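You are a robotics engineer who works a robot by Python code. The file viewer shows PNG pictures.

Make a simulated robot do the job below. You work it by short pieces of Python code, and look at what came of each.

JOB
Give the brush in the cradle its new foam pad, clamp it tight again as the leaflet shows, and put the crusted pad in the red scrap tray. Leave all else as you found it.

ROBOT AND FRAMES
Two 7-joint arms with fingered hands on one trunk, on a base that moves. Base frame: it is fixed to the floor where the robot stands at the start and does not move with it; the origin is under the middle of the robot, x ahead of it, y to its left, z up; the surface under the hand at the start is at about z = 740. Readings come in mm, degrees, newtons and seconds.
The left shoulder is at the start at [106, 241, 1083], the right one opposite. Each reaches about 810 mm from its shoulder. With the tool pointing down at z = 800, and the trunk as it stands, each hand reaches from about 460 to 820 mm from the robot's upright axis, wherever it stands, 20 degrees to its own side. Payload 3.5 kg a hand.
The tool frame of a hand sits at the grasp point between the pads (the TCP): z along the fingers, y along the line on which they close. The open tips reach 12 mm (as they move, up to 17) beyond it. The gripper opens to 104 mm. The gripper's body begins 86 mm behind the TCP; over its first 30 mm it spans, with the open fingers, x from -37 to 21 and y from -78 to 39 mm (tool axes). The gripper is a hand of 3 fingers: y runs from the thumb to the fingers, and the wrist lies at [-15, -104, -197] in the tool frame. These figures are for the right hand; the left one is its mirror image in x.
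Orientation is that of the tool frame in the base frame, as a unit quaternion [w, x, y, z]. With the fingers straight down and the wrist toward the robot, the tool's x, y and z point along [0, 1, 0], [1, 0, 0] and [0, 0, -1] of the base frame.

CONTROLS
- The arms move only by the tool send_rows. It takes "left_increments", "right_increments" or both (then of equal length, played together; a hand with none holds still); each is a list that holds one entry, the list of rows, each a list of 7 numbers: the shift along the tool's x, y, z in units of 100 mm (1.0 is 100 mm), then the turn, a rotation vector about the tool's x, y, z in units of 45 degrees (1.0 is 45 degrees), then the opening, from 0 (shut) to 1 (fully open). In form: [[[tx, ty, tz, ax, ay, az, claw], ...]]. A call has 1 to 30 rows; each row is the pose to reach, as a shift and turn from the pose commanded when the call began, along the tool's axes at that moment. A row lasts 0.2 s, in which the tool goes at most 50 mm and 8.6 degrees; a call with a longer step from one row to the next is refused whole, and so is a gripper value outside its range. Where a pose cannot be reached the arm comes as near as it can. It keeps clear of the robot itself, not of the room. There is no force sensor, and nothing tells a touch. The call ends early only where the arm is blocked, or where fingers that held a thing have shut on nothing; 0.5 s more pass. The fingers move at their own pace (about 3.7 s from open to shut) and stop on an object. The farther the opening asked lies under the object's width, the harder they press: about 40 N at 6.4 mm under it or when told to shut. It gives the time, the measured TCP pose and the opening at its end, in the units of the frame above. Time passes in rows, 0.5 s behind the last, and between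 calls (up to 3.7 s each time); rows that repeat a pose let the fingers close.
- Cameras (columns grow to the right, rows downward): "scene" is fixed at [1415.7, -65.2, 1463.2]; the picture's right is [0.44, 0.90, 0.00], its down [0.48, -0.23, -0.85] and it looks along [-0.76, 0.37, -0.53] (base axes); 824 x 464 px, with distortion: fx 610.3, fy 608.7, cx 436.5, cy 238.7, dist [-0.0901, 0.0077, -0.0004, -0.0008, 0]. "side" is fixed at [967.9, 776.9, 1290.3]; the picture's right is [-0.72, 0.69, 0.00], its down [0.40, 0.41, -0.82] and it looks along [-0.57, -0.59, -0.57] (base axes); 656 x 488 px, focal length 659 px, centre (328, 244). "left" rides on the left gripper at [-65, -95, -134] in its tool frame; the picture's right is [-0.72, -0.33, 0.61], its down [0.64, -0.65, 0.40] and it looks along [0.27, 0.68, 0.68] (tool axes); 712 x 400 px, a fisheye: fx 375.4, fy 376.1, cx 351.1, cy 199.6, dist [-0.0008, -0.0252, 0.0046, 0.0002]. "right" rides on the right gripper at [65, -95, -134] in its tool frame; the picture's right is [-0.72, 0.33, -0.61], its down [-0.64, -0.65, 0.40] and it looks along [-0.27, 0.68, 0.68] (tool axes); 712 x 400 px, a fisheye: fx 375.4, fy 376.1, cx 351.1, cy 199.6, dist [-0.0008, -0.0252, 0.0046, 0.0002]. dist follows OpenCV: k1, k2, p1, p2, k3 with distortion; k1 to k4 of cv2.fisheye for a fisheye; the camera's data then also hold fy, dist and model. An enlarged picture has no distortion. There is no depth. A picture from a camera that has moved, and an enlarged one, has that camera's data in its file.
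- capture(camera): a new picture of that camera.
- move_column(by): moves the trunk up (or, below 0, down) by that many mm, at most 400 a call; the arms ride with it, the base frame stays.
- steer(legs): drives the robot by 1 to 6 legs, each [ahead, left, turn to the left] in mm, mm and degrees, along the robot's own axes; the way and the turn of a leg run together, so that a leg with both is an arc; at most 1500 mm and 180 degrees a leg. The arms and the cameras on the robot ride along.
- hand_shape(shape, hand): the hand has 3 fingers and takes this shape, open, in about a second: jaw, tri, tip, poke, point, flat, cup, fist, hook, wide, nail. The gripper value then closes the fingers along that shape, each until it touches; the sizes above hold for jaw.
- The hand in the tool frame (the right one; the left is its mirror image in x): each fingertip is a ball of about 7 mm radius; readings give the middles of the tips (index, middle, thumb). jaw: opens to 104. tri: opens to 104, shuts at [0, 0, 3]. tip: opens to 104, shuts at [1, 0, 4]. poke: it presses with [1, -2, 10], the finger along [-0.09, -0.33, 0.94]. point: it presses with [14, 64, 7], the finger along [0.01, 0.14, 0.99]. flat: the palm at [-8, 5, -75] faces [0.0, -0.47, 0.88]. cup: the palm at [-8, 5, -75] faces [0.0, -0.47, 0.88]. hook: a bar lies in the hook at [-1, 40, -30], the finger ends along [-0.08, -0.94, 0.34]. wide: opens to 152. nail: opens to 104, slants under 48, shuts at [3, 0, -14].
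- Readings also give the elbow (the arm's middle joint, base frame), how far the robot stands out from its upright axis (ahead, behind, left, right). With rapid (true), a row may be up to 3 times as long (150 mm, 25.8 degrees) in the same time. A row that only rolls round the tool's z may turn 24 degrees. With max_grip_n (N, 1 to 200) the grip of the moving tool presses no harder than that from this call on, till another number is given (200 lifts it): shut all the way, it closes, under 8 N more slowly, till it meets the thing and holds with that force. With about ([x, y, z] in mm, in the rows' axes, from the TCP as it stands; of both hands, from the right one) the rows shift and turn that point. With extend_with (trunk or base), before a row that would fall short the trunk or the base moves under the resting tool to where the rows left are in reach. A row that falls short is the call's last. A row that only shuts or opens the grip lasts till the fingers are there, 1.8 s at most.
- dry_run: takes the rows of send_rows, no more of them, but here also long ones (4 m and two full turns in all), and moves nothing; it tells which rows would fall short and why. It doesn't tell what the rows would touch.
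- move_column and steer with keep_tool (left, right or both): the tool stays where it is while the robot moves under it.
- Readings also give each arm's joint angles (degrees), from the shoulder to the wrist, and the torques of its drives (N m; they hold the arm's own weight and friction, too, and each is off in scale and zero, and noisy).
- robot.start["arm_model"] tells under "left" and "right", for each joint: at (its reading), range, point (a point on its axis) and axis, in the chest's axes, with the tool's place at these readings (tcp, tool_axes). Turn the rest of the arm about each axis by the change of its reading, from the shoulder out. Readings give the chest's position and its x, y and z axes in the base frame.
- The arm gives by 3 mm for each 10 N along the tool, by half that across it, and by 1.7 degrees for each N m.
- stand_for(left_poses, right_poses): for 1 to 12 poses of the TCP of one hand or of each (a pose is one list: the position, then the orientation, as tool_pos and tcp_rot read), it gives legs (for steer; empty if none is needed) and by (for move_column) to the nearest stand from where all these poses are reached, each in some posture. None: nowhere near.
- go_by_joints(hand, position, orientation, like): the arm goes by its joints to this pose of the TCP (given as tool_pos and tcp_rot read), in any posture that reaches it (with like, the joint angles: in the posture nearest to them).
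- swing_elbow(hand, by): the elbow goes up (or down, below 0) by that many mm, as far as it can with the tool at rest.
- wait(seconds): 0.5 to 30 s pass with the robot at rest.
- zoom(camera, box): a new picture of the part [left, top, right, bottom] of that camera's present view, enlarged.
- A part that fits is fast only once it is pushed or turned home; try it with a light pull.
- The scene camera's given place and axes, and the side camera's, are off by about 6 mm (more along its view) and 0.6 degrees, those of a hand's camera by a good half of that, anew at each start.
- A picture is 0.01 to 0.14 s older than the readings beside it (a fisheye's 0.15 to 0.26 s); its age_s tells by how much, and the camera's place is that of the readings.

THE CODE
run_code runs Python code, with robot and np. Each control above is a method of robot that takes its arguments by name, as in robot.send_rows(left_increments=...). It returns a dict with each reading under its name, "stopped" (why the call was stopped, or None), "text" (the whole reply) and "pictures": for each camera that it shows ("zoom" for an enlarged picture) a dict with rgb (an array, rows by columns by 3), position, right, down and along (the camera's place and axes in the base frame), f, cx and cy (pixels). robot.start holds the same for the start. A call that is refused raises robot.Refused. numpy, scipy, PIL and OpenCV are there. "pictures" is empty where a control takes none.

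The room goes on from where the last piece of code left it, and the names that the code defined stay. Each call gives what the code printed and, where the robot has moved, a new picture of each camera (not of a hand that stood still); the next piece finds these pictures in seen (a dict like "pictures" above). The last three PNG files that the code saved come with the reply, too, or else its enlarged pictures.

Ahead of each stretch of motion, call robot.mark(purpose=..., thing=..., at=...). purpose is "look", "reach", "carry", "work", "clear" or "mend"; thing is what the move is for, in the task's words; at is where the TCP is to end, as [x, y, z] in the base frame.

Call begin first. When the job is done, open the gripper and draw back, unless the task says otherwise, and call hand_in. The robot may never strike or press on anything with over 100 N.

Request:
begin()

```text
The code runs in /workdir/runs/start0.
t: 0.0
left_tool_pos: [337.7, 456.0, 1051.6]
left_tcp_rot: [0.0, 0.707, 0.707, 0.001]
left_finger_gap: 103.9
left_shape: jaw
left_fingertips: [[-5.5, 57.8, 3.0], [10.0, 59.0, 4.4], [-0.3, -59.0, 2.0]]
left_joint angles: [-16.4, 72.8, 84.7, 126.8, 94.6, -107.0, 20.5]
left_joint torques: [2.19, 8.79, 3.35, -0.46, -0.19, 0.57, 0.06]
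left_elbow: [75.3, 536.8, 1027.5]
right_tool_pos: [467.8, 70.4, 905.3]
right_tcp_rot: [-0.001, 0.707, 0.707, 0.0]
right_finger_gap: 103.4
right_shape: jaw
right_fingertips: [[5.3, 57.5, 3.9], [-11.5, 58.1, 3.9], [-0.3, -58.9, 2.4]]
right_joint angles: [90.0, -0.8, -74.6, 106.8, -138.9, 113.2, -90.4]
right_joint torques: [11.76, -1.3, 5.83, 1.45, -0.48, 0.1, -0.05]
right_elbow: [398.6, -207.4, 1016.8]
trunk travel left (down, up): [-182.0, 572.0]
robot x, y, heading: [-2.1, -2.0, 0.1]
stands out: [544.0, 240.0, 597.0, 298.0]
chest position: [86.8, -1.0, 1087.9]
chest axes: [[0.9704, 0.0, -0.2415], [0.0, 1.0, 0.0], [0.2415, 0.0, 0.9704]]
at 0 s; pictures: scene, right, left, side
```

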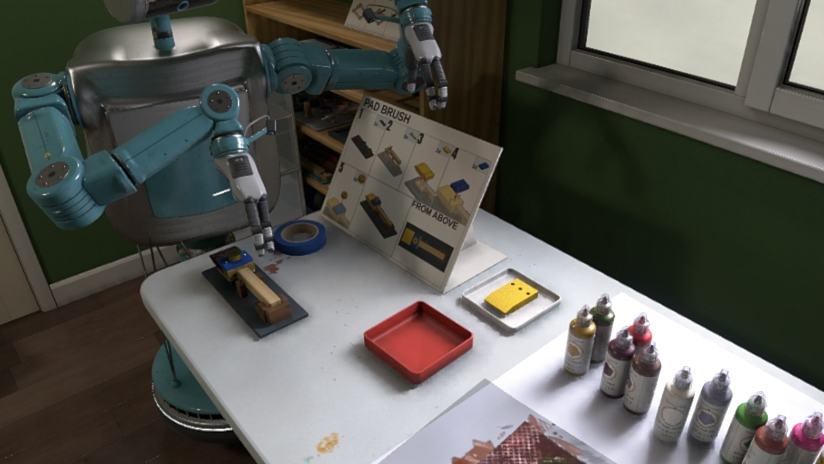

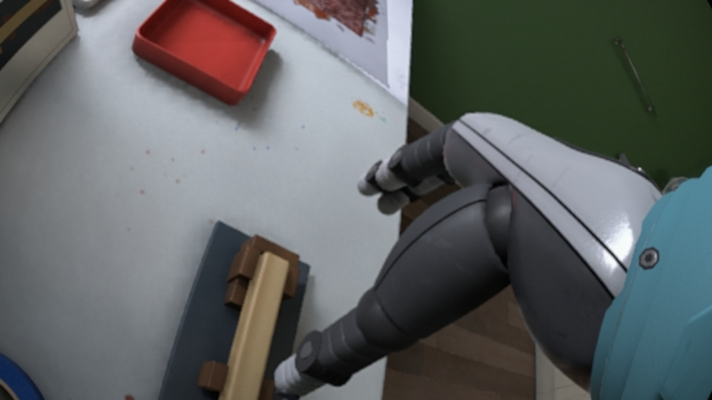

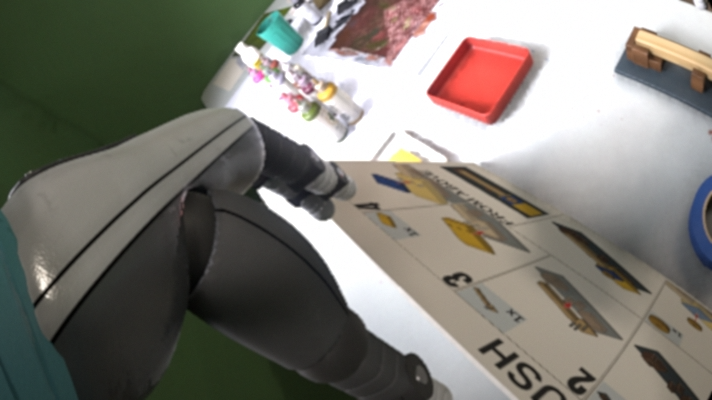

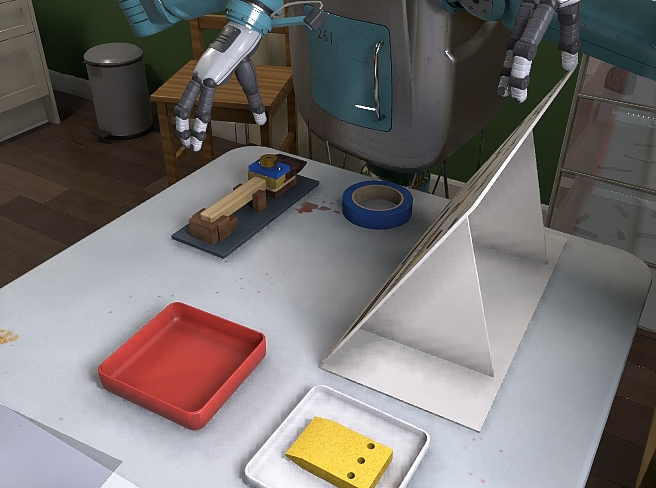

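```python
from PIL import Image
import cv2
def sv(p,name,scale=1):
    im=Image.fromarray(p['rgb'])
    if scale!=1: im=im.resize((int(im.width*scale),int(im.height*scale)),Image.LANCZOS)
    im.save(name)
def zm(cam,box,name=None):
    r=robot.zoom(camera=cam,box=box)
    p=r['pictures']['zoom']
    if name: sv(p,name)
    return p
p1=zm('scene',[315,85,515,295],'a.png')
p2=zm('scene',[190,235,320,345],'b.png')
p3=zm('side',[165,140,325,265],'c.png')
for p in (p1,p2,p3): print({k:(v if k!='rgb' else v.shape) for k,v in p.items()})
print(robot.start.keys())
print(robot.start['arm_model'])
```

```text
{'position': array([1415.7,  -65.2, 1463.2]), 'right': array([0.4354, 0.9002, 0.    ]), 'down': array([ 0.4776, -0.231 , -0.8477]), 'along': array([-0.7631,  0.3691, -0.5305]), 'f': 1323.0, 'cx': 458.9, 'cy': 336.9, 'age_s': 0.059, 'rgb': (460, 824, 3)}
{'position': array([1415.7,  -65.2, 1463.2]), 'right': array([0.4354, 0.9002, 0.    ]), 'down': array([ 0.4776, -0.231 , -0.8477]), 'along': array([-0.7631,  0.3691, -0.5305]), 'f': 2501.2, 'cx': 1165.2, 'cy': 15.2, 'age_s': 0.059, 'rgb': (460, 824, 3)}
{'position': array([ 967.9,  776.9, 1290.3]), 'right': array([-0.719,  0.695,  0.   ]), 'down': array([ 0.3955,  0.4091, -0.8223]), 'along': array([-0.5715, -0.5913, -0.569 ]), 'f': 2573.3, 'cx': 652.0, 'cy': 406.0, 'age_s': 0.094, 'rgb': (488, 656, 3)}
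dict_keys(['stopped', 'text', 't', 'left_tool_pos', 'left_tcp_rot', 'left_finger_gap', 'left_shape', 'left_fingertips', 'left_joint angles', 'left_joint torques', 'left_elbow', 'right_tool_pos', 'right_tcp_rot', 'right_finger_gap', 'right_shape', 'right_fingertips', 'right_joint angles', 'right_joint torques', 'right_elbow', 'trunk travel left (down, up)', 'robot x, y, heading', 'stands out', 'chest position', 'chest axes', 'pictures', 'arm_model'])
{'left': {'at': [-16.45, 72.76, 84.68, 126.78, 94.59, -106.97, 20.49], 'range': [[-66.0, 170.0], [-23.0, 147.0], [-147.0, 147.0], [2.0, 144.0], [-164.0, 164.0], [-115.0, 115.0], [-172.0, 172.0]], 'point': [[20.0, 173.5, 0.0], [20.0, 240.5, 0.0], [12.4, 326.9, -25.7], [5.0, 537.0, -60.3], [39.2, 534.2, 26.8], [103.1, 470.7, 193.3], [145.8, 470.7, 158.7]], 'axis': [[0.0, -1.0, 0.0], [0.9591, 0.0, -0.2831], [0.0839, -0.9551, 0.2843], [0.9299, -0.0275, -0.3668], [-0.3371, 0.3354, -0.8797], [-0.2212, -0.9364, -0.2723], [-0.7769, 0.0004, 0.6296]], 'slides': [False, False, False, False, False, False, False], 'tcp': [252.0, 455.5, 27.1], 'tool_axes': [[0.0008, 1.0, 0.0003], [0.9704, -0.0009, 0.2415], [0.2415, 0.0001, -0.9704]]}, 'right': {'at': [90.01, -0.79, -74.61, 106.79, -138.88, 113.24, -90.43], 'range': [[-66.0, 170.0], [-23.0, 147.0], [-147.0, 147.0], [2.0, 144.0], [-164.0, 164.0], [-115.0, 115.0], [-172.0, 172.0]], 'point': [[20.0, -173.5, 0.0], [20.0, -240.5, 0.0], [110.5, -239.3, 0.0], [321.2, -208.6, 7.7], [321.7, -118.4, 32.5], [264.6, 55.6, 80.6], [307.3, 55.6, 46.0]], 'axis': [[0.0, -1.0, 0.0], [0.0001, 0.0, -1.0], [0.9999, 0.0139, 0.0001], [0.0035, -0.2654, 0.9641], [-0.3016, 0.919, 0.2541], [-0.6296, 0.0081, -0.7768], [0.7769, -0.0002, -0.6297]], 'slides': [False, False, False, False, False, False, False], 'tcp': [413.6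, 70.6, -85.6], 'tool_axes': [[0.0006, 1.0, 0.0003], [0.9704, -0.0006, 0.2415], [0.2415, 0.0002, -0.9704]]}}
at 0 s; pictures: a.png, b.png, c.png
```

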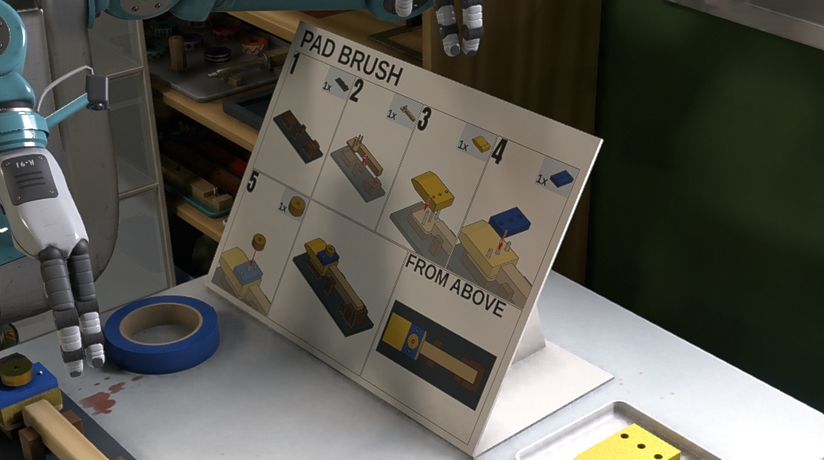

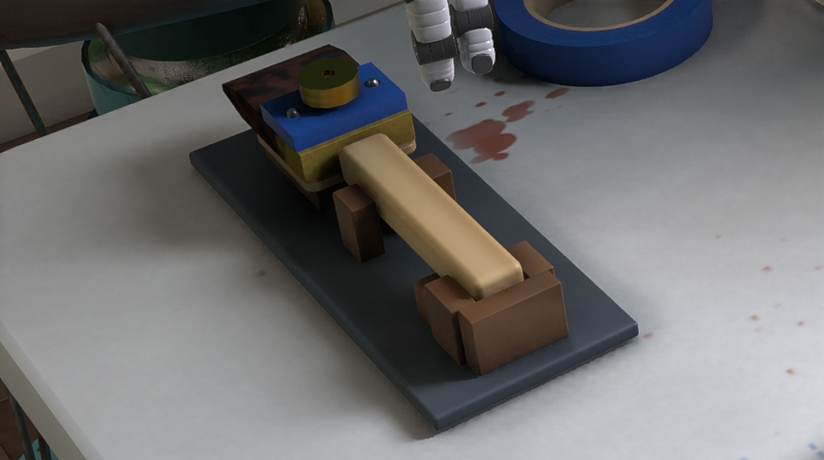

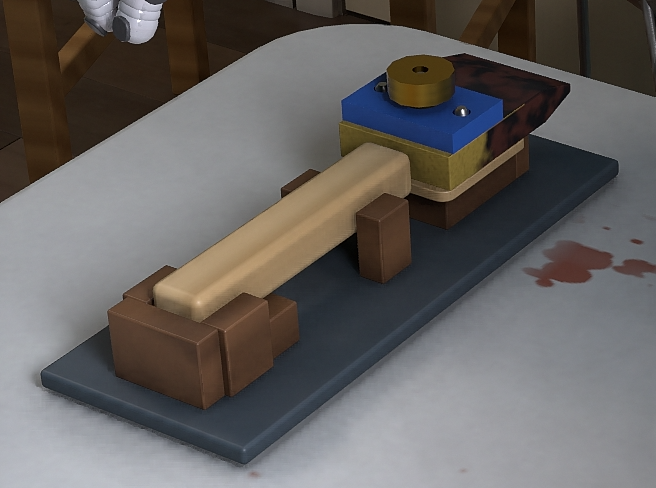

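```python
a=zm('scene',[395,140,495,230],'a.png')
b=zm('scene',[320,155,410,245],'b.png')
c=zm('scene',[385,200,465,285],'c.png')
```

```text
at 0 s; pictures: a.png, b.png, c.png
```

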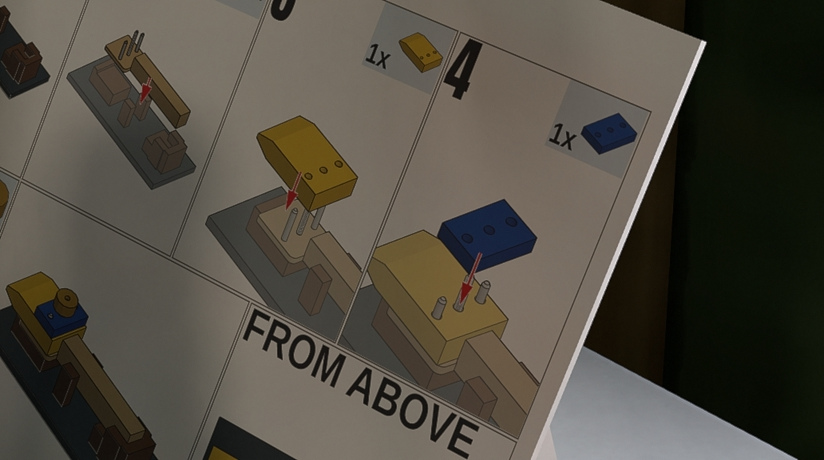

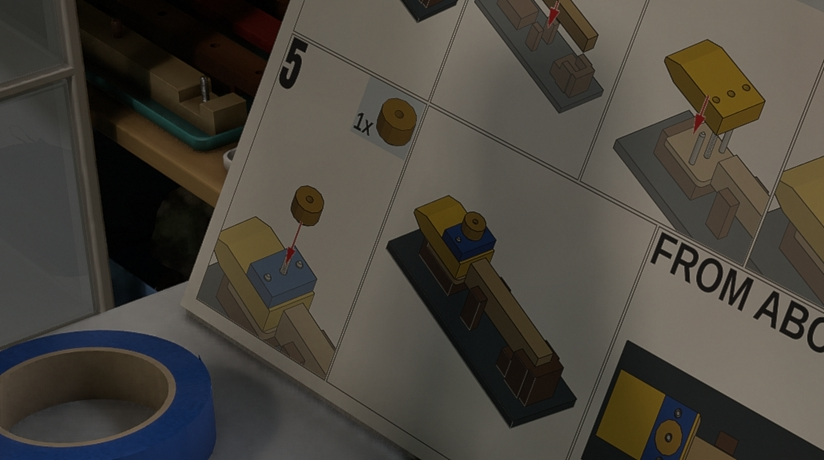

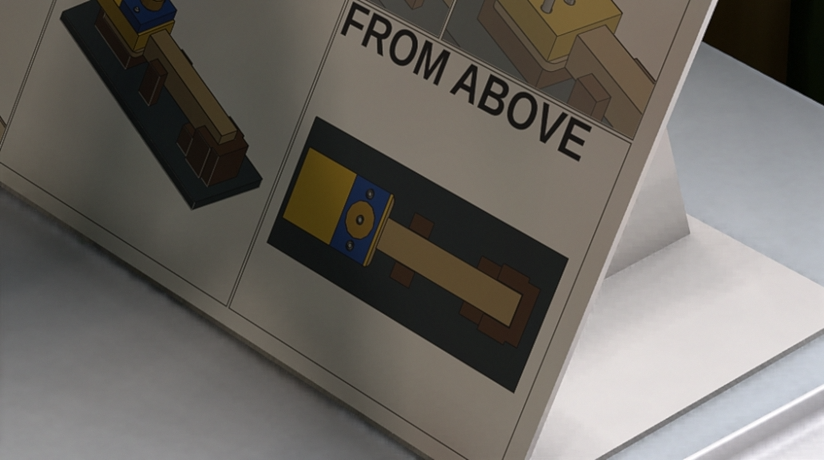

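```python
hs=zm('side',[235,140,315,200],'a.png')
hc=zm('scene',[200,238,275,286],'b.png')
ps=zm('side',[275,400,405,488],'c.png')
```

```text
at 0 s; pictures: a.png, b.png, c.png
```

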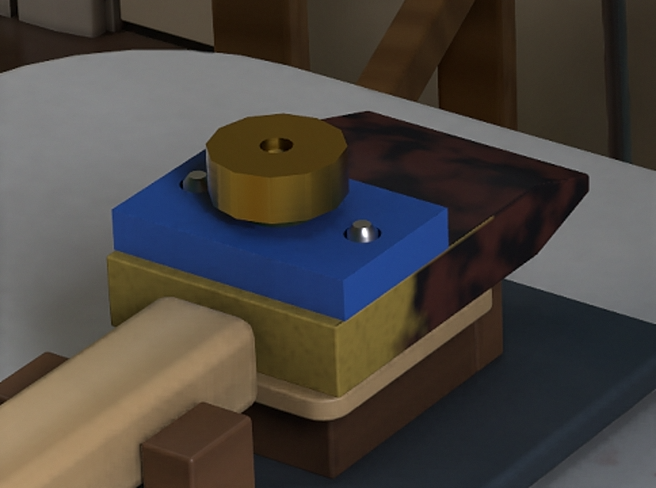

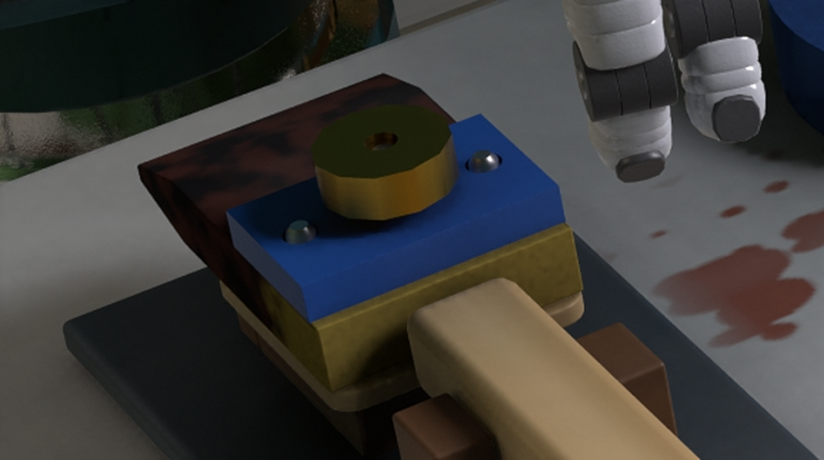

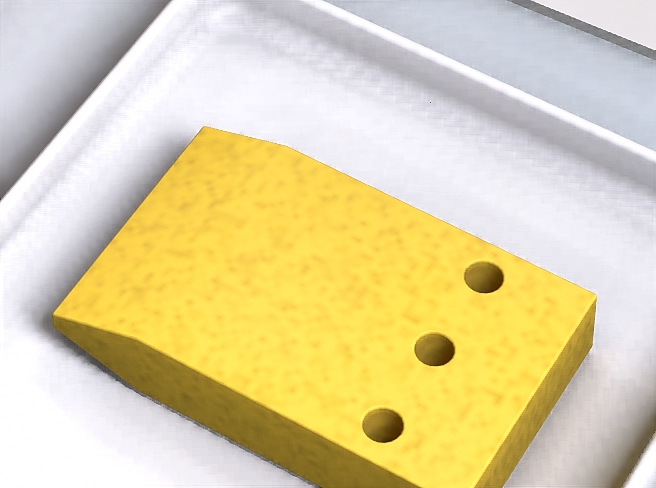

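```python
np.set_printoptions(precision=2,suppress=True,linewidth=150)
def ray(p,uv):
    d=np.array(p['along'])+np.array(p['right'])*(uv[0]-p['cx'])/p['f']+np.array(p['down'])*(uv[1]-p['cy'])/p['f']
    return np.array(p['position'],float),d/np.linalg.norm(d)
def tri(*rs):
    A=np.zeros((3,3));b=np.zeros(3)
    for o,d in rs:
        M=np.eye(3)-np.outer(d,d);A+=M;b+=M@o
    x=np.linalg.solve(A,b)
    return x,[round(float(np.linalg.norm(np.cross(x-o,d))),1) for o,d in rs]
def onz(p,uv,z):
    o,d=ray(p,uv);return o+d*(z-o[2])/d[2]
def proj(p,X):
    v=np.array(X)-np.array(p['position']);z=v@np.array(p['along'])
    return np.array([p['cx']+p['f']*(v@np.array(p['right']))/z,p['cy']+p['f']*(v@np.array(p['down']))/z])
F={'nut':((276,146),(381,141)),'pin+':((363,224),(484,155)),'pin-':((197,175),(299,226)),'c++':((344,277),(559,184)),'c+-':((112,209),(302,285)),'c-+':((448,209),(482,114)),
'c++low':((344,320),(566,222)),'c+-low':((115,250),(311,321)),'pad++top':((337,325),(571,226)),'pad++bot':((337,396),(581,290)),'pad+-top':((107,254),(317,328))}
for k,(a,b) in F.items(): print(k,*tri(ray(hs,a),ray(hc,b)))
G={'base++':((245,452),(637,323)),'base+-':((41,373),(437,420)),'base-+':((618,162),None)}
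for k,(a,b) in G.items():
    if b: print(k,*tri(ray(p3,a),ray(p2,b)))
pc=zm('scene',[470,265,555,325],'a.png')
fs=zm('side',[160,70,290,165],'b.png')
fc=zm('scene',[225,185,295,262],'c.png')
```

```text
nut [357.73  10.18 800.9 ] [11.8, 11.8]
pin+ [352.38  30.08 788.68] [11.7, 11.7]
pin- [363.26  -9.3  788.96] [11.8, 11.8]
c++ [367.85  42.31 787.21] [11.7, 11.7]
c+- [383.13 -12.14 787.45] [11.9, 11.9]
c-+ [332.33  33.08 786.07] [11.9, 11.9]
c++low [368.29  42.28 777.78] [11.8, 11.8]
c+-low [383.26 -11.9  778.37] [12.0, 12.0]
pad++top [370.61  42.91 777.9 ] [11.9, 11.9]
pad++bot [371.1   42.51 761.88] [12.1, 12.1]
pad+-top [385.92 -11.25 778.42] [11.8, 11.8]
base++ [526.62 107.14 738.6 ] [12.6, 12.6]
base+- [553.97  11.8  740.01] [11.9, 11.9]
at 0 s; pictures: a.png, b.png, c.png
```

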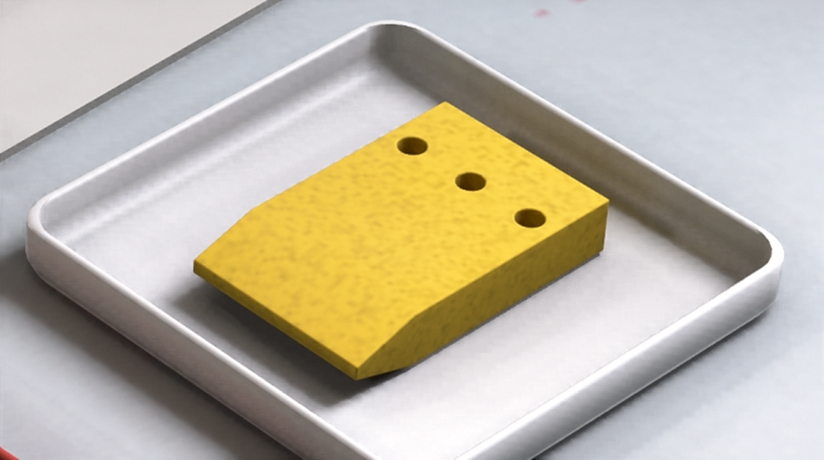

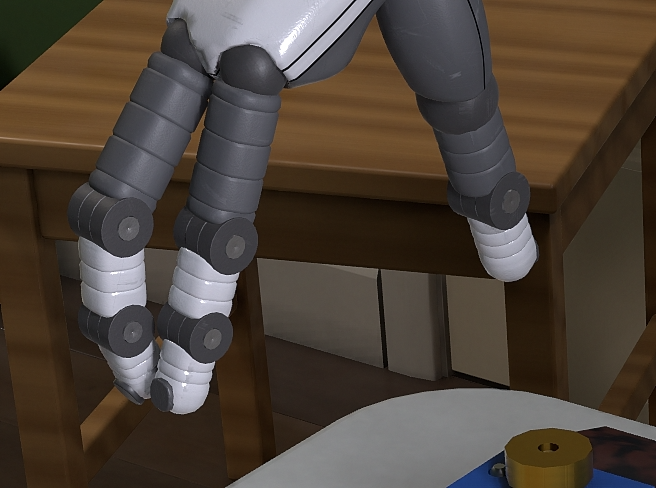

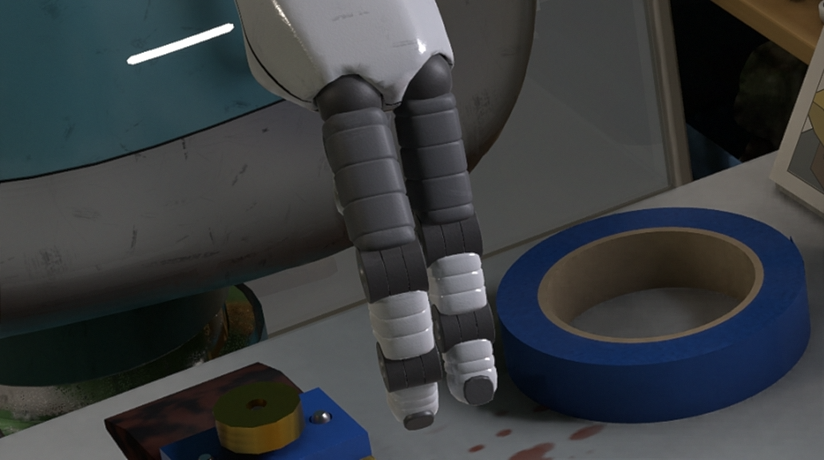

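```python
r1=zm('right',[170,200,350,400],'a.png')
l1=zm('left',[590,0,712,130],'b.png')
r2=zm('right',[0,0,300,140],'c.png')
for p in (r1,l1,r2): print({k:(v if k!='rgb' else v.shape) for k,v in p.items()})
```

```text
{'position': array([ 374.1,  136.1, 1038.2]), 'right': array([ 0.33, -0.72,  0.61]), 'down': array([-0.65, -0.64, -0.4 ]), 'along': array([ 0.68, -0.27, -0.68]), 'f': 1088.5, 'cx': 680.3, 'cy': -1.1, 'age_s': 0.159, 'rgb': (712, 712, 3)}
{'position': array([ 244. ,  391.4, 1186.6]), 'right': array([-0.33, -0.72, -0.61]), 'down': array([-0.65,  0.64, -0.4 ]), 'along': array([ 0.68,  0.27, -0.68]), 'f': 369.9, 'cx': -81.3, 'cy': 793.0, 'age_s': 0.219, 'rgb': (712, 712, 3)}
{'position': array([ 374.1,  136.1, 1038.2]), 'right': array([ 0.33, -0.72,  0.61]), 'down': array([-0.65, -0.64, -0.4 ]), 'along': array([ 0.68, -0.27, -0.68]), 'f': 442.8, 'cx': 773.0, 'cy': 610.8, 'age_s': 0.159, 'rgb': (712, 712, 3)}
at 0 s; pictures: a.png, b.png, c.png
```

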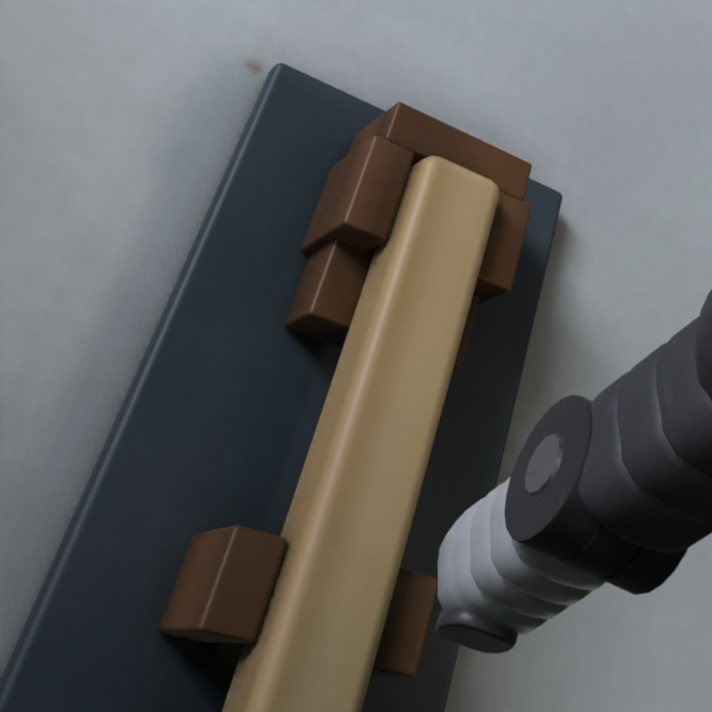

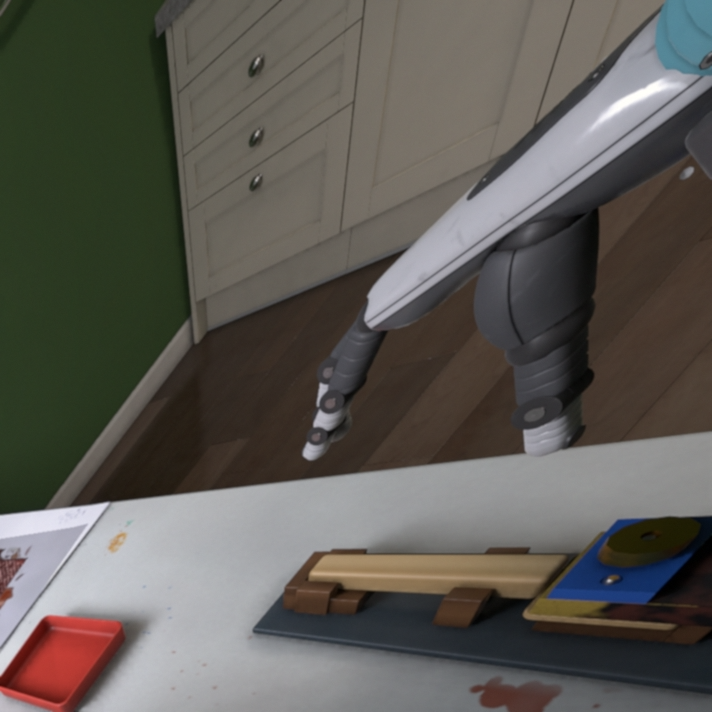

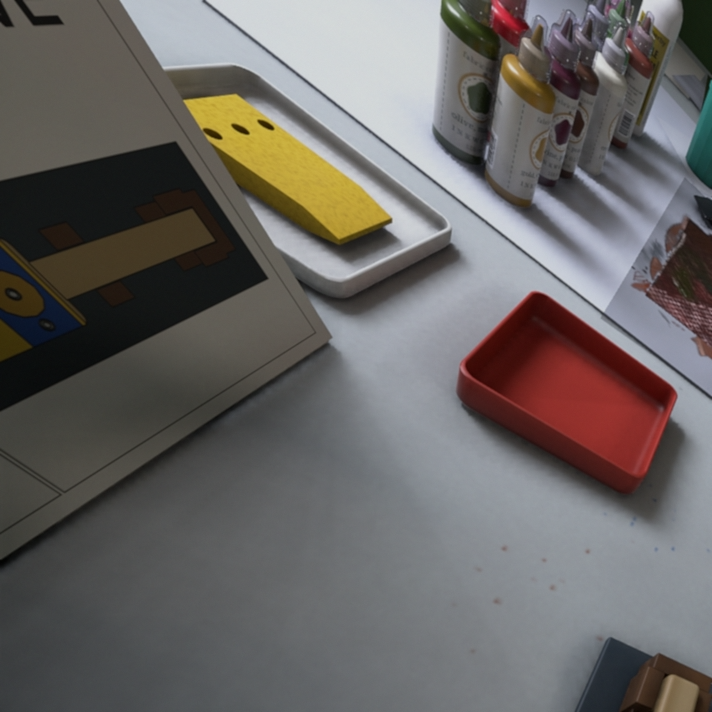

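```python
ls=zm('side',[485,25,595,110],'a.png')
lc=zm('scene',[385,60,475,120],'b.png')
ts=zm('side',[0,230,330,440],'c.png')
```

```text
at 0 s; pictures: a.png, b.png, c.png
```

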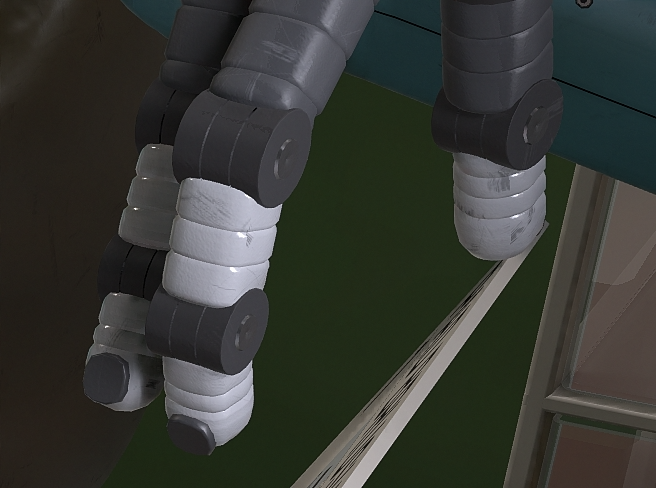

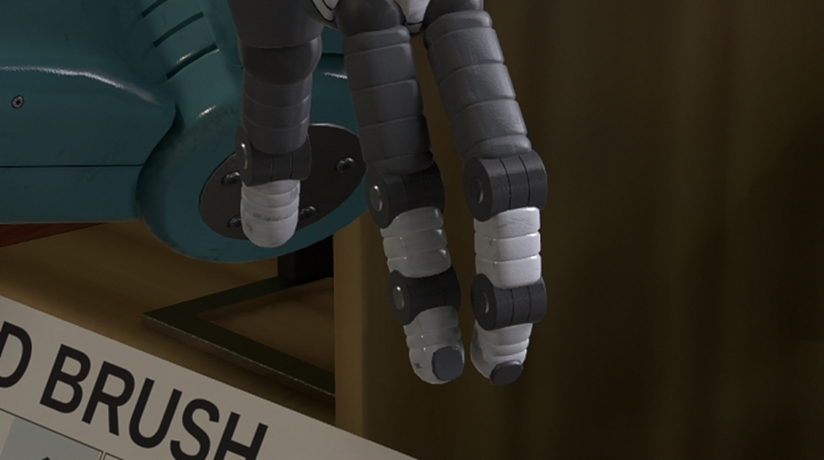

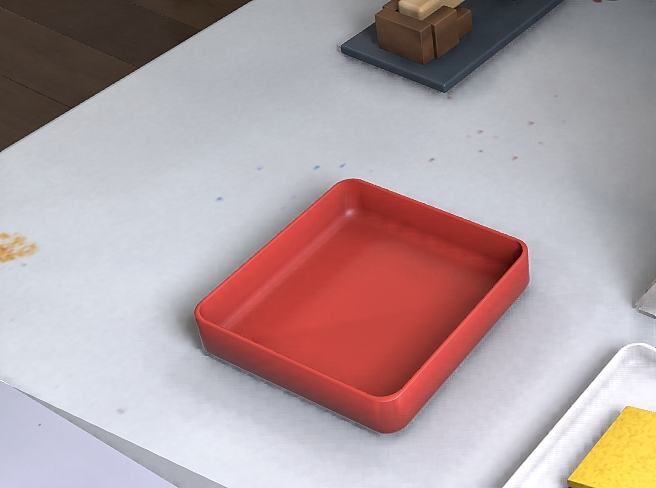

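```python
from scipy.spatial.transform import Rotation as Rot
from scipy.optimize import least_squares
def q2R(q): return Rot.from_quat([q[1],q[2],q[3],q[0]]).as_matrix()
def R2q(R):
    q=Rot.from_matrix(R).as_quat();return [float(q[3]),float(q[0]),float(q[1]),float(q[2])]
def tips(st,h):
    R=q2R(st[h+'_tcp_rot']);return [np.array(st[h+'_tool_pos'])+R@np.array(t) for t in st[h+'_fingertips']]
for p in (p1,p2,hc,pc,fc,lc): p['cam']='scene'
for p in (p3,hs,ps,fs,ls,ts): p['cam']='side'
for p in (r1,r2): p['cam']='right'
l1['cam']='left'
OBS=[] # name,pic,uv,sigma px
def ob(n,p,uv,s=2): OBS.append((n,p,np.array(uv,float),s))
for k in ['nut','pin+','pin-','c++','c+-','c-+']:
    ob(k,hs,F[k][0]);ob(k,hc,F[k][1])
ob('nut',l1,(648,536),3);ob('pin+',l1,(614,578),3)
for p,uv in ((p3,(245,452)),(p2,(637,323)),(r1,(279,64)),(l1,(254,629))): ob('base++',p,uv,3)
for p,uv in ((p3,(41,373)),(p2,(437,420)),(r1,(561,194))): ob('base+-',p,uv,3)
for p,uv in ((p3,(196,345)),(p2,(561,280)),(r1,(399,102))): ob('eb++',p,uv)
for p,uv in ((p3,(108,311)),(p2,(470,322)),(r1,(531,164))): ob('eb+-',p,uv)
for i,(a,b,c) in enumerate(zip([(484,277),(434,349),(383,425)],[(412,146),(471,181),(530,218)],[(212,134),(240,129),(265,125)])):
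    ob('h%d'%i,ps,a);ob('h%d'%i,pc,b);ob('h%d'%i,r2,c,1)
ob('pc',ps,(596,294));ob('pc',pc,(444,102))
ob('spot',ts,(531,123),1);ob('spot',r2,(497,601),1)
KN={}
S0=robot.start
for i,t in enumerate(tips(S0,'right')): KN['R%d'%i]=(t,1.0)
for i,t in enumerate(tips(S0,'left')): KN['L%d'%i]=(t,1.0)
for i,uv in enumerate([(126,374),(208,408),(493,221)]): ob('L%d'%i,ls,uv,5)
for i,uv in enumerate([(436,358),(498,358),(268,222)]): ob('L%d'%i,lc,uv,4)
for i,uv in enumerate([(184,389),(134,376),(508,257)]): ob('R%d'%i,fs,uv,4)
for i,uv in enumerate([(471,381),(413,404)]): ob('R%d'%i,fc,uv,4)
OBS=[o for o in OBS if o[0]!='spot']
CAMS=['scene','side','right','left']
CAL={c:np.zeros(6) for c in CAMS}
def camRT(p,cal=None):
    c=(cal or CAL)[p['cam']]
    R=np.array([p['right'],p['down'],p['along']]).T
    return R@Rot.from_rotvec(np.radians(c[3:])).as_matrix(), np.array(p['position'])+R@c[:3]
def cproj(p,X,cal=None):
    R,o=camRT(p,cal);v=(np.array(X)-o)@R
    return np.stack([p['cx']+p['f']*v[...,0]/v[...,2],p['cy']+p['f']*v[...,1]/v[...,2]],-1)
def cray(p,uv):
    R,o=camRT(p);d=R@np.array([(uv[0]-p['cx'])/p['f'],(uv[1]-p['cy'])/p['f'],1]);return o,d/np.linalg.norm(d)
def conz(p,uv,z):
    o,d=cray(p,uv);return o+d*(z-o[2])/d[2]
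PT={}
def BA(verbose=True):
    names=sorted({o[0] for o in OBS})
    X0=[KN[n][0] if n in KN else tri(*[cray(o[1],o[2]) for o in OBS if o[0]==n])[0] for n in names]
    x0=np.concatenate([CAL[c] for c in CAMS]+X0)
    sg={'scene':[5,5,9,.5,.5,.5],'side':[5,5,9,.5,.5,.5],'right':[2.5,2.5,4,.3,.3,.3],'left':[2.5,2.5,4,.3,.3,.3]}
    def un(x): return {c:x[6*i:6*i+6] for i,c in enumerate(CAMS)},{n:x[24+3*i:27+3*i] for i,n in enumerate(names)}
    def f(x):
        cal,P=un(x)
        r=[cal[c]/sg[c] for c in CAMS]
        r+=[(cproj(p,P[n],cal)-uv)/s for n,p,uv,s in OBS]
        r+=[(P[n]-KN[n][0])/KN[n][1] for n in KN if n in P]
        return np.concatenate(r)
    s=least_squares(f,x0,loss='soft_l1',f_scale=2)
    cal,P=un(s.x);CAL.update(cal);PT.update(P)
    C=np.sqrt(np.diag(np.linalg.inv(s.jac.T@s.jac)));sc,sp=un(C)
    if verbose:
        for c in CAMS: print(c,CAL[c],sc[c])
        for n in names: print(n,P[n],sp[n],[(o[1]['cam'],np.round(cproj(o[1],P[n])-o[2],1).tolist()) for o in OBS if o[0]==n], (P[n]-KN[n][0]) if n in KN else '')
BA()
```

```text
scene [ 5.39  0.3   1.28 -0.14  0.87  0.45] [4.86 3.73 3.14 0.18 0.24 0.15]
side [ 0.93 -2.93  1.35  0.49  0.46  0.3 ] [2.43 2.82 2.1  0.2  0.16 0.17]
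right [-0.69  1.85 -4.68 -0.1  -0.13 -0.09] [1.4  1.73 1.97 0.24 0.25 0.19]
left [-1.63 -0.18  7.49 -0.02 -0.44 -0.06] [2.5  2.04 3.57 0.27 0.34 0.24]
L0 [ 395.48  449.85 1048.8 ] [0.86 0.78 0.74] [('side', [1.8, -0.6]), ('scene', [1.7, 1.4])] [-0.02 -0.66  0.13]
L1 [ 396.63  466.5  1047.27] [0.86 0.77 0.74] [('side', [-1.9, 1.1]), ('scene', [-1.1, -1.5])] [-0.07  0.49 -0.02]
L2 [ 278.7   455.54 1049.49] [0.89 0.79 0.78] [('side', [0.7, -1.3]), ('scene', [0.7, 1.2])] [-0.   -0.17 -0.02]
R0 [524.8   75.76 901.7 ] [0.87 0.82 0.82] [('side', [-1.7, 1.7]), ('scene', [0.3, 0.2])] [-0.49  0.06  0.37]
R1 [527.02  58.45 900.97] [0.99 0.85 0.82] [('side', [4.3, -0.5]), ('scene', [-0.6, -1.7])] [ 1.13 -0.46 -0.33]
R2 [408.55  70.44 902.87] [0.91 0.94 0.85] [('side', [-2.3, -0.4])] [-0.35  0.34 -0.11]
base++ [531.97 123.66 749.79] [1.34 1.17 1.41] [('side', [-0.9, -0.8]), ('scene', [0.2, 0.6]), ('right', [-1.1, 0.3]), ('left', [-0.9, -1.1])] 
base+- [556.41  28.74 750.27] [1.44 1.36 1.52] [('side', [0.0, 0.8]), ('scene', [-0.5, -0.7]), ('right', [0.2, -0.1])] 
c++ [375.79  62.81 798.96] [1.41 1.14 1.21] [('side', [-0.2, 0.8]), ('scene', [-0.3, -0.8])] 
c+- [389.5    8.6  798.86] [1.47 1.25 1.27] [('side', [0.0, -0.1]), ('scene', [0.1, 0.1])] 
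c-+ [341.09  54.29 798.16] [1.54 1.21 1.29] [('side', [0.1, -0.3]), ('scene', [0.1, 0.3])] 
eb++ [527.71  94.2  780.94] [1.23 1.08 1.22] [('side', [0.9, -1.1]), ('scene', [-0.1, 1.7]), ('right', [0.0, -0.4])] 
eb+- [538.    52.51 781.12] [1.26 1.16 1.24] [('side', [-0.3, -0.1]), ('scene', [1.3, -0.0]), ('right', [0.4, 0.6])] 
h0 [635.23 501.27 759.9 ] [1.43 1.12 1.39] [('side', [-0.2, -0.0]), ('scene', [0.2, -0.1]), ('right', [-0.1, 0.1])] 
h1 [654.78 506.14 760.2 ] [1.45 1.14 1.42] [('side', [-0.1, 0.0]), ('scene', [-0.1, 0.1]), ('right', [-0.1, -0.1])] 
h2 [673.93 511.03 759.97] [1.47 1.17 1.45] [('side', [0.2, 0.0]), ('scene', [-0.0, -0.1]), ('right', [0.1, 0.0])] 
nut [365.39  31.33 812.46] [1.44 1.2  1.22] [('side', [-0.1, -0.5]), ('scene', [0.7, 0.7]), ('left', [1.5, -0.2])] 
pc [622.48 519.24 759.6 ] [1.47 1.12 1.46] [('side', [-0.0, 0.1]), ('scene', [-0.1, -0.1])] 
pin+ [360.3   50.87 800.45] [1.45 1.18 1.24] [('side', [0.2, 0.4]), ('scene', [-0.9, -0.6]), ('left', [-2.6, 0.6])] 
pin- [370.24  11.8  800.57] [1.52 1.27 1.29] [('side', [-0.1, 0.2]), ('scene', [-0.1, -0.2])]
at 0 s; pictures: none, as the robot has not moved
```

```python
def Rz(a): return Rot.from_euler('z',a,degrees=True).as_matrix()
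YAW=14.3
N0=PT['nut'].copy()
def loc(X): 
    v=Rz(-YAW)@(np.array(X)-[N0[0],N0[1],0]);return v
def glo(v): return Rz(YAW)@np.array(v,float)+[N0[0],N0[1],0]
for k,(a,b) in F.items(): 
    x,e=tri(cray(hs,a),cray(hc,b));print(k,loc(x),e)
for k,(a,b) in {'tip+':((587,175),(384,73)),'tip-':((365,111),(138,165))}.items():
    x,e=tri(cray(hs,a),cray(hc,b));print(k,loc(x),e)
print('nut rim');
for uv in [(206,147),(348,150),(277,114),(270,178)]: print(loc(conz(hs,uv,812.5)))
for uv in [(260,146),(293,146)]: print('hole',loc(conz(hs,uv,812.5)))
for uv in [(344,232),(382,232)]: print('plate hole',loc(conz(hs,uv,798.7)))
H1=PT['h1'];d=PT['h2']-PT['h0'];PY=np.degrees(np.arctan2(d[1],d[0]))+90;print('new pad yaw',PY,np.linalg.norm(d))
def locp(X): return Rz(-PY)@(np.array(X)-[H1[0],H1[1],0])
for k,(a,b) in {'tipA':((205,126),(194,261)),'tipB':((54,315),(357,369)),'brA':((287,146),(253,210)),'brB':((137,337),(417,314)),'cor':((596,294),(444,102))}.items():
    x,e=tri(cray(ps,a),cray(pc,b));print(k,locp(x),e)
print(locp(conz(pc,(608,199),760)))
for uv in [(414,349),(455,349)]: print('padhole',locp(conz(ps,uv,760)))
tc=zm('scene',[350,260,570,390],'a.png')
ws=zm('side',[230,370,450,488],'b.png')
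hs2=zm('side',[250,148,295,182],'c.png')
```

```text
nut [ -0.07  -0.03 812.47] [0.1, 0.1]
pin+ [  0.2   20.26 800.59] [0.1, 0.1]
pin- [ -0.04 -20.11 800.63] [0.0, 0.0]
c++ [ 17.93  27.94 799.01] [0.2, 0.2]
c+- [ 17.82 -27.97 798.92] [0.0, 0.0]
c-+ [-17.79  28.26 798.23] [0.0, 0.0]
c++low [ 18.31  27.73 789.74] [0.1, 0.1]
c+-low [ 17.98 -27.83 789.98] [0.1, 0.1]
pad++top [ 20.64  27.73 789.83] [0.0, 0.0]
pad++bot [ 20.96  27.13 774.06] [0.0, 0.0]
pad+-top [ 20.67 -27.89 790.01] [0.2, 0.2]
tip+ [-69.19  27.87 783.4 ] [0.3, 0.3]
tip- [-69.   -27.72 783.82] [0.2, 0.2]
nut rim
[  7.69 -11.42 812.5 ]
[ -5.7   13.25 812.5 ]
[-11.37  -7.85 812.5 ]
[ 12.04   7.1  812.5 ]
hole [  1.84  -2.57 812.5 ]
hole [ -1.52   2.99 812.5 ]
plate hole [  1.76  16.75 798.7 ]
plate hole [ -2.11  23.15 798.7 ]
new pad yaw 104.14671324575494 39.91668762253027
tipA [-69.75  28.19 753.91] [0.2, 0.2]
tipB [-69.74 -27.4  753.84] [0.1, 0.1]
brA [-49.74  27.91 760.  ] [0.2, 0.2]
brB [-49.93 -27.81 760.68] [0.2, 0.2]
cor [ 20.57  28.09 759.65] [0.0, 0.0]
[ 20.69 -27.34 760.  ]
padhole [ -3.38  -1.82 760.  ]
padhole [  3.34   2.27 760.  ]
at 0 s; pictures: a.png, b.png, c.png
```

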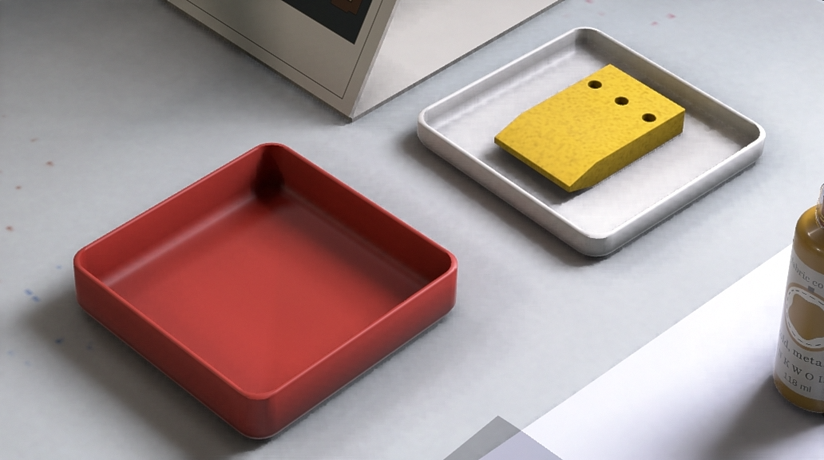

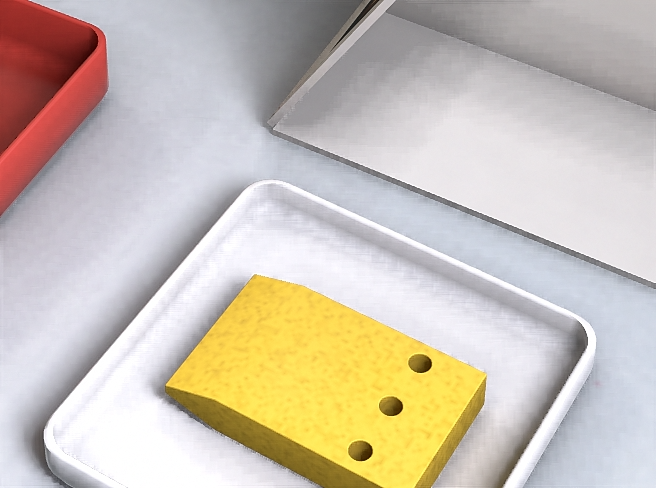

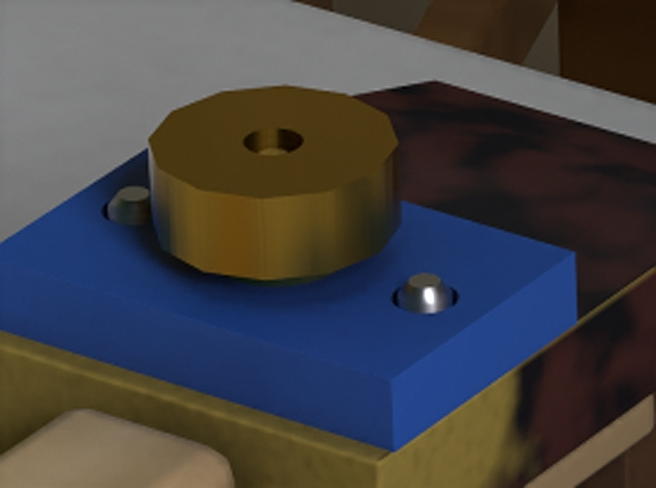

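```python
tc['cam']='scene';ws['cam']='side';hs2['cam']='side'
def T(n,*a):
    x,e=tri(*[cray(p,uv) for p,uv in a]);print(n,x,loc(x),e);return x
T('red c1',(ts,(353,181)),(tc,(82,260)))
T('red c2',(ts,(524,247)),(tc,(270,145)))
T('red c3',(ts,(386,398)),(tc,(452,262)))
T('red c4',(ts,(199,312)),(tc,(256,396)))
T('leaf bot',(ws,(270,130)),(tc,(351,122)))
T('white c1',(ws,(266,182)),(tc,(421,121)))
T('white c2',(ws,(591,335)),(tc,(583,28)))
T('white c4',(ws,(48,437)),(tc,(599,236)))
sall=zm('side',[0,0,656,488],'a.png');sall['cam']='side'
call=zm('scene',[100,60,700,464],'b.png');call['cam']='scene'
T('leaf top -x',(ls,(547,224)),(p1,(302,21)))
print(conz(p1,(207,288),740),conz(p1,(613,377),740))
```

```text
red c1 [652.51 191.02 769.03] [317.67  83.82 769.03] [1.4, 1.4]
red c2 [614.16 312.08 769.34] [310.41 210.61 769.34] [0.1, 0.1]
red c3 [739.03 351.18 770.53] [441.07 217.65 770.53] [0.2, 0.2]
red c4 [777.2  227.36 770.01] [447.48  88.24 770.01] [0.2, 0.2]
leaf bot [583.56 375.84 741.88] [296.51 279.95 741.88] [0.3, 0.3]
white c1 [612.49 403.33 753.78] [331.33 299.44 753.78] [1.2, 1.2]
white c2 [579.72 530.21 753.29] [330.92 430.48 753.29] [1.0, 1.0]
white c4 [740.62 435.6  756.72] [463.46 299.06 756.72] [0.6, 0.6]
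leaf top -x [ 137.56  402.62 1002.68] [-129.06  416.06 1002.68] [0.8, 0.8]
[180.65 258.32 740.  ] [526.36 559.81 740.  ]
at 0 s; pictures: a.png, b.png
```

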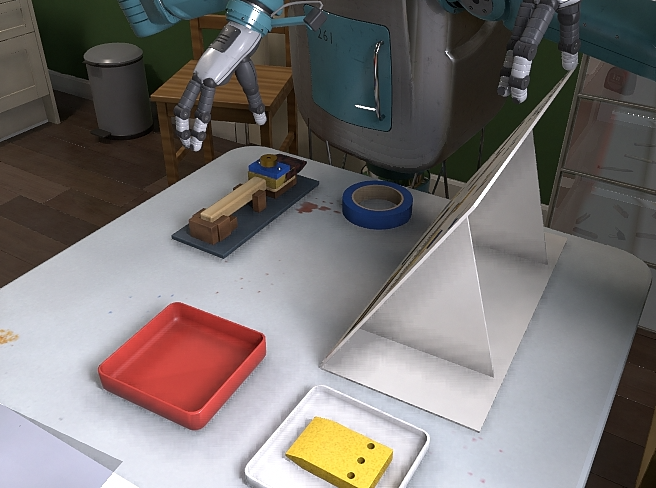

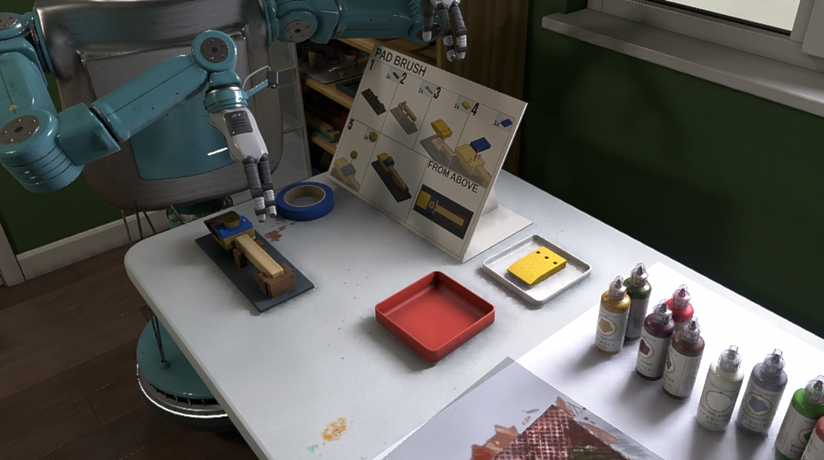

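```python
T('leaf top +x',(sall,(463,214)),(p1,(602,139)))
for n,uv in {'edge-y 1':(200,400),'edge-y 2':(140,300),'edge-x 1':(160,234),'edge+y 1':(520,178),'edge+y 2':(650,255)}.items(): print(n,conz(call,uv,740),loc(conz(call,uv,740)))
for n,uv in {'edge-x':(400,185),'edge-x2':(600,240),'tape':(377,205)}.items(): print(n,conz(sall,uv,740),loc(conz(sall,uv,740)))
T('tape',(sall,(377,196)),(call,(303,196)))
T('gold bottle tip',(call,(615,264)),(r2,(541,17)))
for n,uv in {'gold':(607,346),'green':(630,330)}.items(): print(n,conz(call,uv,740),loc(conz(call,uv,740)))
print(loc(H1), loc(PT['base++']),loc(PT['base+-']),loc(conz(p3,(618,162),750)))
AM=robot.start['arm_model']
def fk(h,q,ch=None):
    m=AM[h];R=np.eye(3);t=np.zeros(3);pts=[];axs=[]
    for i in range(7):
        a=np.array(m['axis'][i]);a=a/np.linalg.norm(a);p=np.array(m['point'][i])
        pts.append(R@p+t);axs.append(R@a)
        th=np.radians(q[i]-m['at'][i]);K=np.array([[0,-a[2],a[1]],[a[2],0,-a[0]],[-a[1],a[0],0]])
        Ri=np.eye(3)+np.sin(th)*K+(1-np.cos(th))*K@K
        t=R@(p-Ri@p)+t;R=R@Ri
    P=R@np.array(m['tcp'])+t;Rt=R@np.array(m['tool_axes']).T
    pts=np.array(pts);axs=np.array(axs)
    if ch is not None:
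        Rc,pc_=ch;return Rc@P+pc_,Rc@Rt,pts@Rc.T+pc_,axs@Rc.T
    return P,Rt,pts,axs
def chest(st): return np.array(st['chest axes']).T,np.array(st['chest position'])
for h in ('left','right'):
    P,R,pts,_=fk(h,S0[h+'_joint angles'],chest(S0));print(h,P,'\n',R,'\n',pts)
import inspect
print([m for m in dir(robot) if not m.startswith('_')])
```

```text
leaf top +x [ 548.38  516.89 1003.84] [ 297.26  425.32 1003.84] [4.5, 4.5]
edge-y 1 [692.62 -87.49 740.  ] [ 287.75 -195.96  740.  ]
edge-y 2 [ 429.56 -141.73  740.  ] [  19.44 -183.54  740.  ]
edge-x 1 [242.68 -90.1  740.  ] [-148.89  -87.36  740.  ]
edge+y 1 [367.51 629.29 740.  ] [149.76 578.92 740.  ]
edge+y 2 [710.85 693.75 740.  ] [498.38 556.57 740.  ]
edge-x [180.5  155.35 740.  ] [-148.53  165.85  740.  ]
edge-x2 [ 96.04 476.36 740.  ] [-151.08  497.77  740.  ]
tape [258.52 172.43 740.  ] [-68.7  163.12 740.  ]
tape [269.88 181.1  764.76] [-55.56 168.72 764.76] [0.3, 0.3]
gold bottle tip [851.33 476.87 883.78] [580.93 311.72 883.78] [5.9, 5.9]
gold [861.5  480.52 740.  ] [591.7  312.73 740.  ]
green [849.49 534.4  740.  ] [593.37 367.92 740.  ]
[397.71 388.62 760.2 ] [184.23  48.33 749.79] [184.46 -49.69 750.27] [-71.98  50.42 750.  ]
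left [ 337.85  454.4  1053.68] 
 [[ 0.  1.  0.]
 [ 1. -0.  0.]
 [ 0.  0. -1.]] 
 [[ 106.21  172.5  1083.07]
 [ 106.21  239.5  1083.07]
 [  92.68  325.92 1060.01]
 [  77.23  536.04 1028.34]
 [ 131.36  533.15 1104.66]
 [ 233.37  469.46 1250.87]
 [ 266.48  469.49 1207.  ]]
right [467.44  69.88 905.01] 
 [[ 0.  1.  0.]
 [ 1. -0.  0.]
 [ 0.  0. -1.]] 
 [[ 106.21 -174.5  1083.07]
 [ 106.21 -241.5  1083.07]
 [ 194.03 -240.28 1061.2 ]
 [ 400.34 -209.55 1017.76]
 [ 406.79 -119.35 1041.72]
 [ 362.95   54.62 1102.24]
 [ 396.04   54.68 1058.36]]
['Refused', 'start']
at 0 s; pictures: none, as the robot has not moved
```

```python
R0=np.array([[0,1,0],[1,0,0],[0,0,-1.]])
def Rt(yaw,tilt=0,pitch=0):
    # yaw: direction of tool y in base; tilt about tool y; pitch about tool x
    return Rz(yaw)@R0@Rot.from_euler('y',tilt,degrees=True).as_matrix()@Rot.from_euler('x',pitch,degrees=True).as_matrix()
CMD={h:(np.array(S0[h+'_tool_pos']),q2R(S0[h+'_tcp_rot'])) for h in ('left','right')}
def rows_from(h,poses):
    P0,Rr=CMD[h];out=[]
    for P,R,g in poses:
        out.append([float(v) for v in list(Rr.T@(np.array(P)-P0)/100)+list(np.degrees(Rot.from_matrix(Rr.T@R).as_rotvec())/45)+[g]])
    return out
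def dry(h,poses):
    return robot.dry_run(**{h+'_increments':[rows_from(h,poses)]})
r=dry('right',[([365,31,850],Rt(0),.5)]+[([365,31,810],Rt(a),.5) for a in range(0,181,15)])
print(r.keys());print(r['text'])
r=dry('right',[([365,31,850],Rt(0),.5)]+[([365,31,810],Rt(a),.5) for a in range(0,-181,-15)])
print(r['text'])
r=robot.stand_for(right_poses=[[365,31,810]+R2q(Rt(a)) for a in range(-30,181,30)]);print(r['text'])
```

```text
dict_keys(['stopped', 'text', 'right hand would fall short', 'right fingertips at the last pose, as now bent (base frame)', 'pictures'])
right hand would fall short: row 2, 3, 13, 14 (row 2: the arm would meet the robot's body; short by 16.0 mm and 0.0 degrees; another posture of the arm reaches the last pose; with extend_with the robot looks for a place from which the rows are in reach)
right fingertips at the last pose, as now bent (base frame): [[307.0, 25.0, 806.0], [306.0, 42.0, 805.0], [424.0, 31.0, 807.0]]
right hand would fall short: row 2, 3, 4, 5, 6, 7, 8, 9, 10, 11, 12, 13, 14 (row 2: the arm would meet the robot's body; short by 16.0 mm and 0.0 degrees; another posture of the arm reaches the last pose; with extend_with the robot looks for a place from which the rows are in reach)
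right fingertips at the last pose, as now bent (base frame): [[307.0, 25.0, 806.0], [306.0, 42.0, 805.0], [424.0, 31.0, 807.0]]
legs: [[0.0, 0.0, 15.0]]
by: 100.0
at 0 s; pictures: scene, side
```

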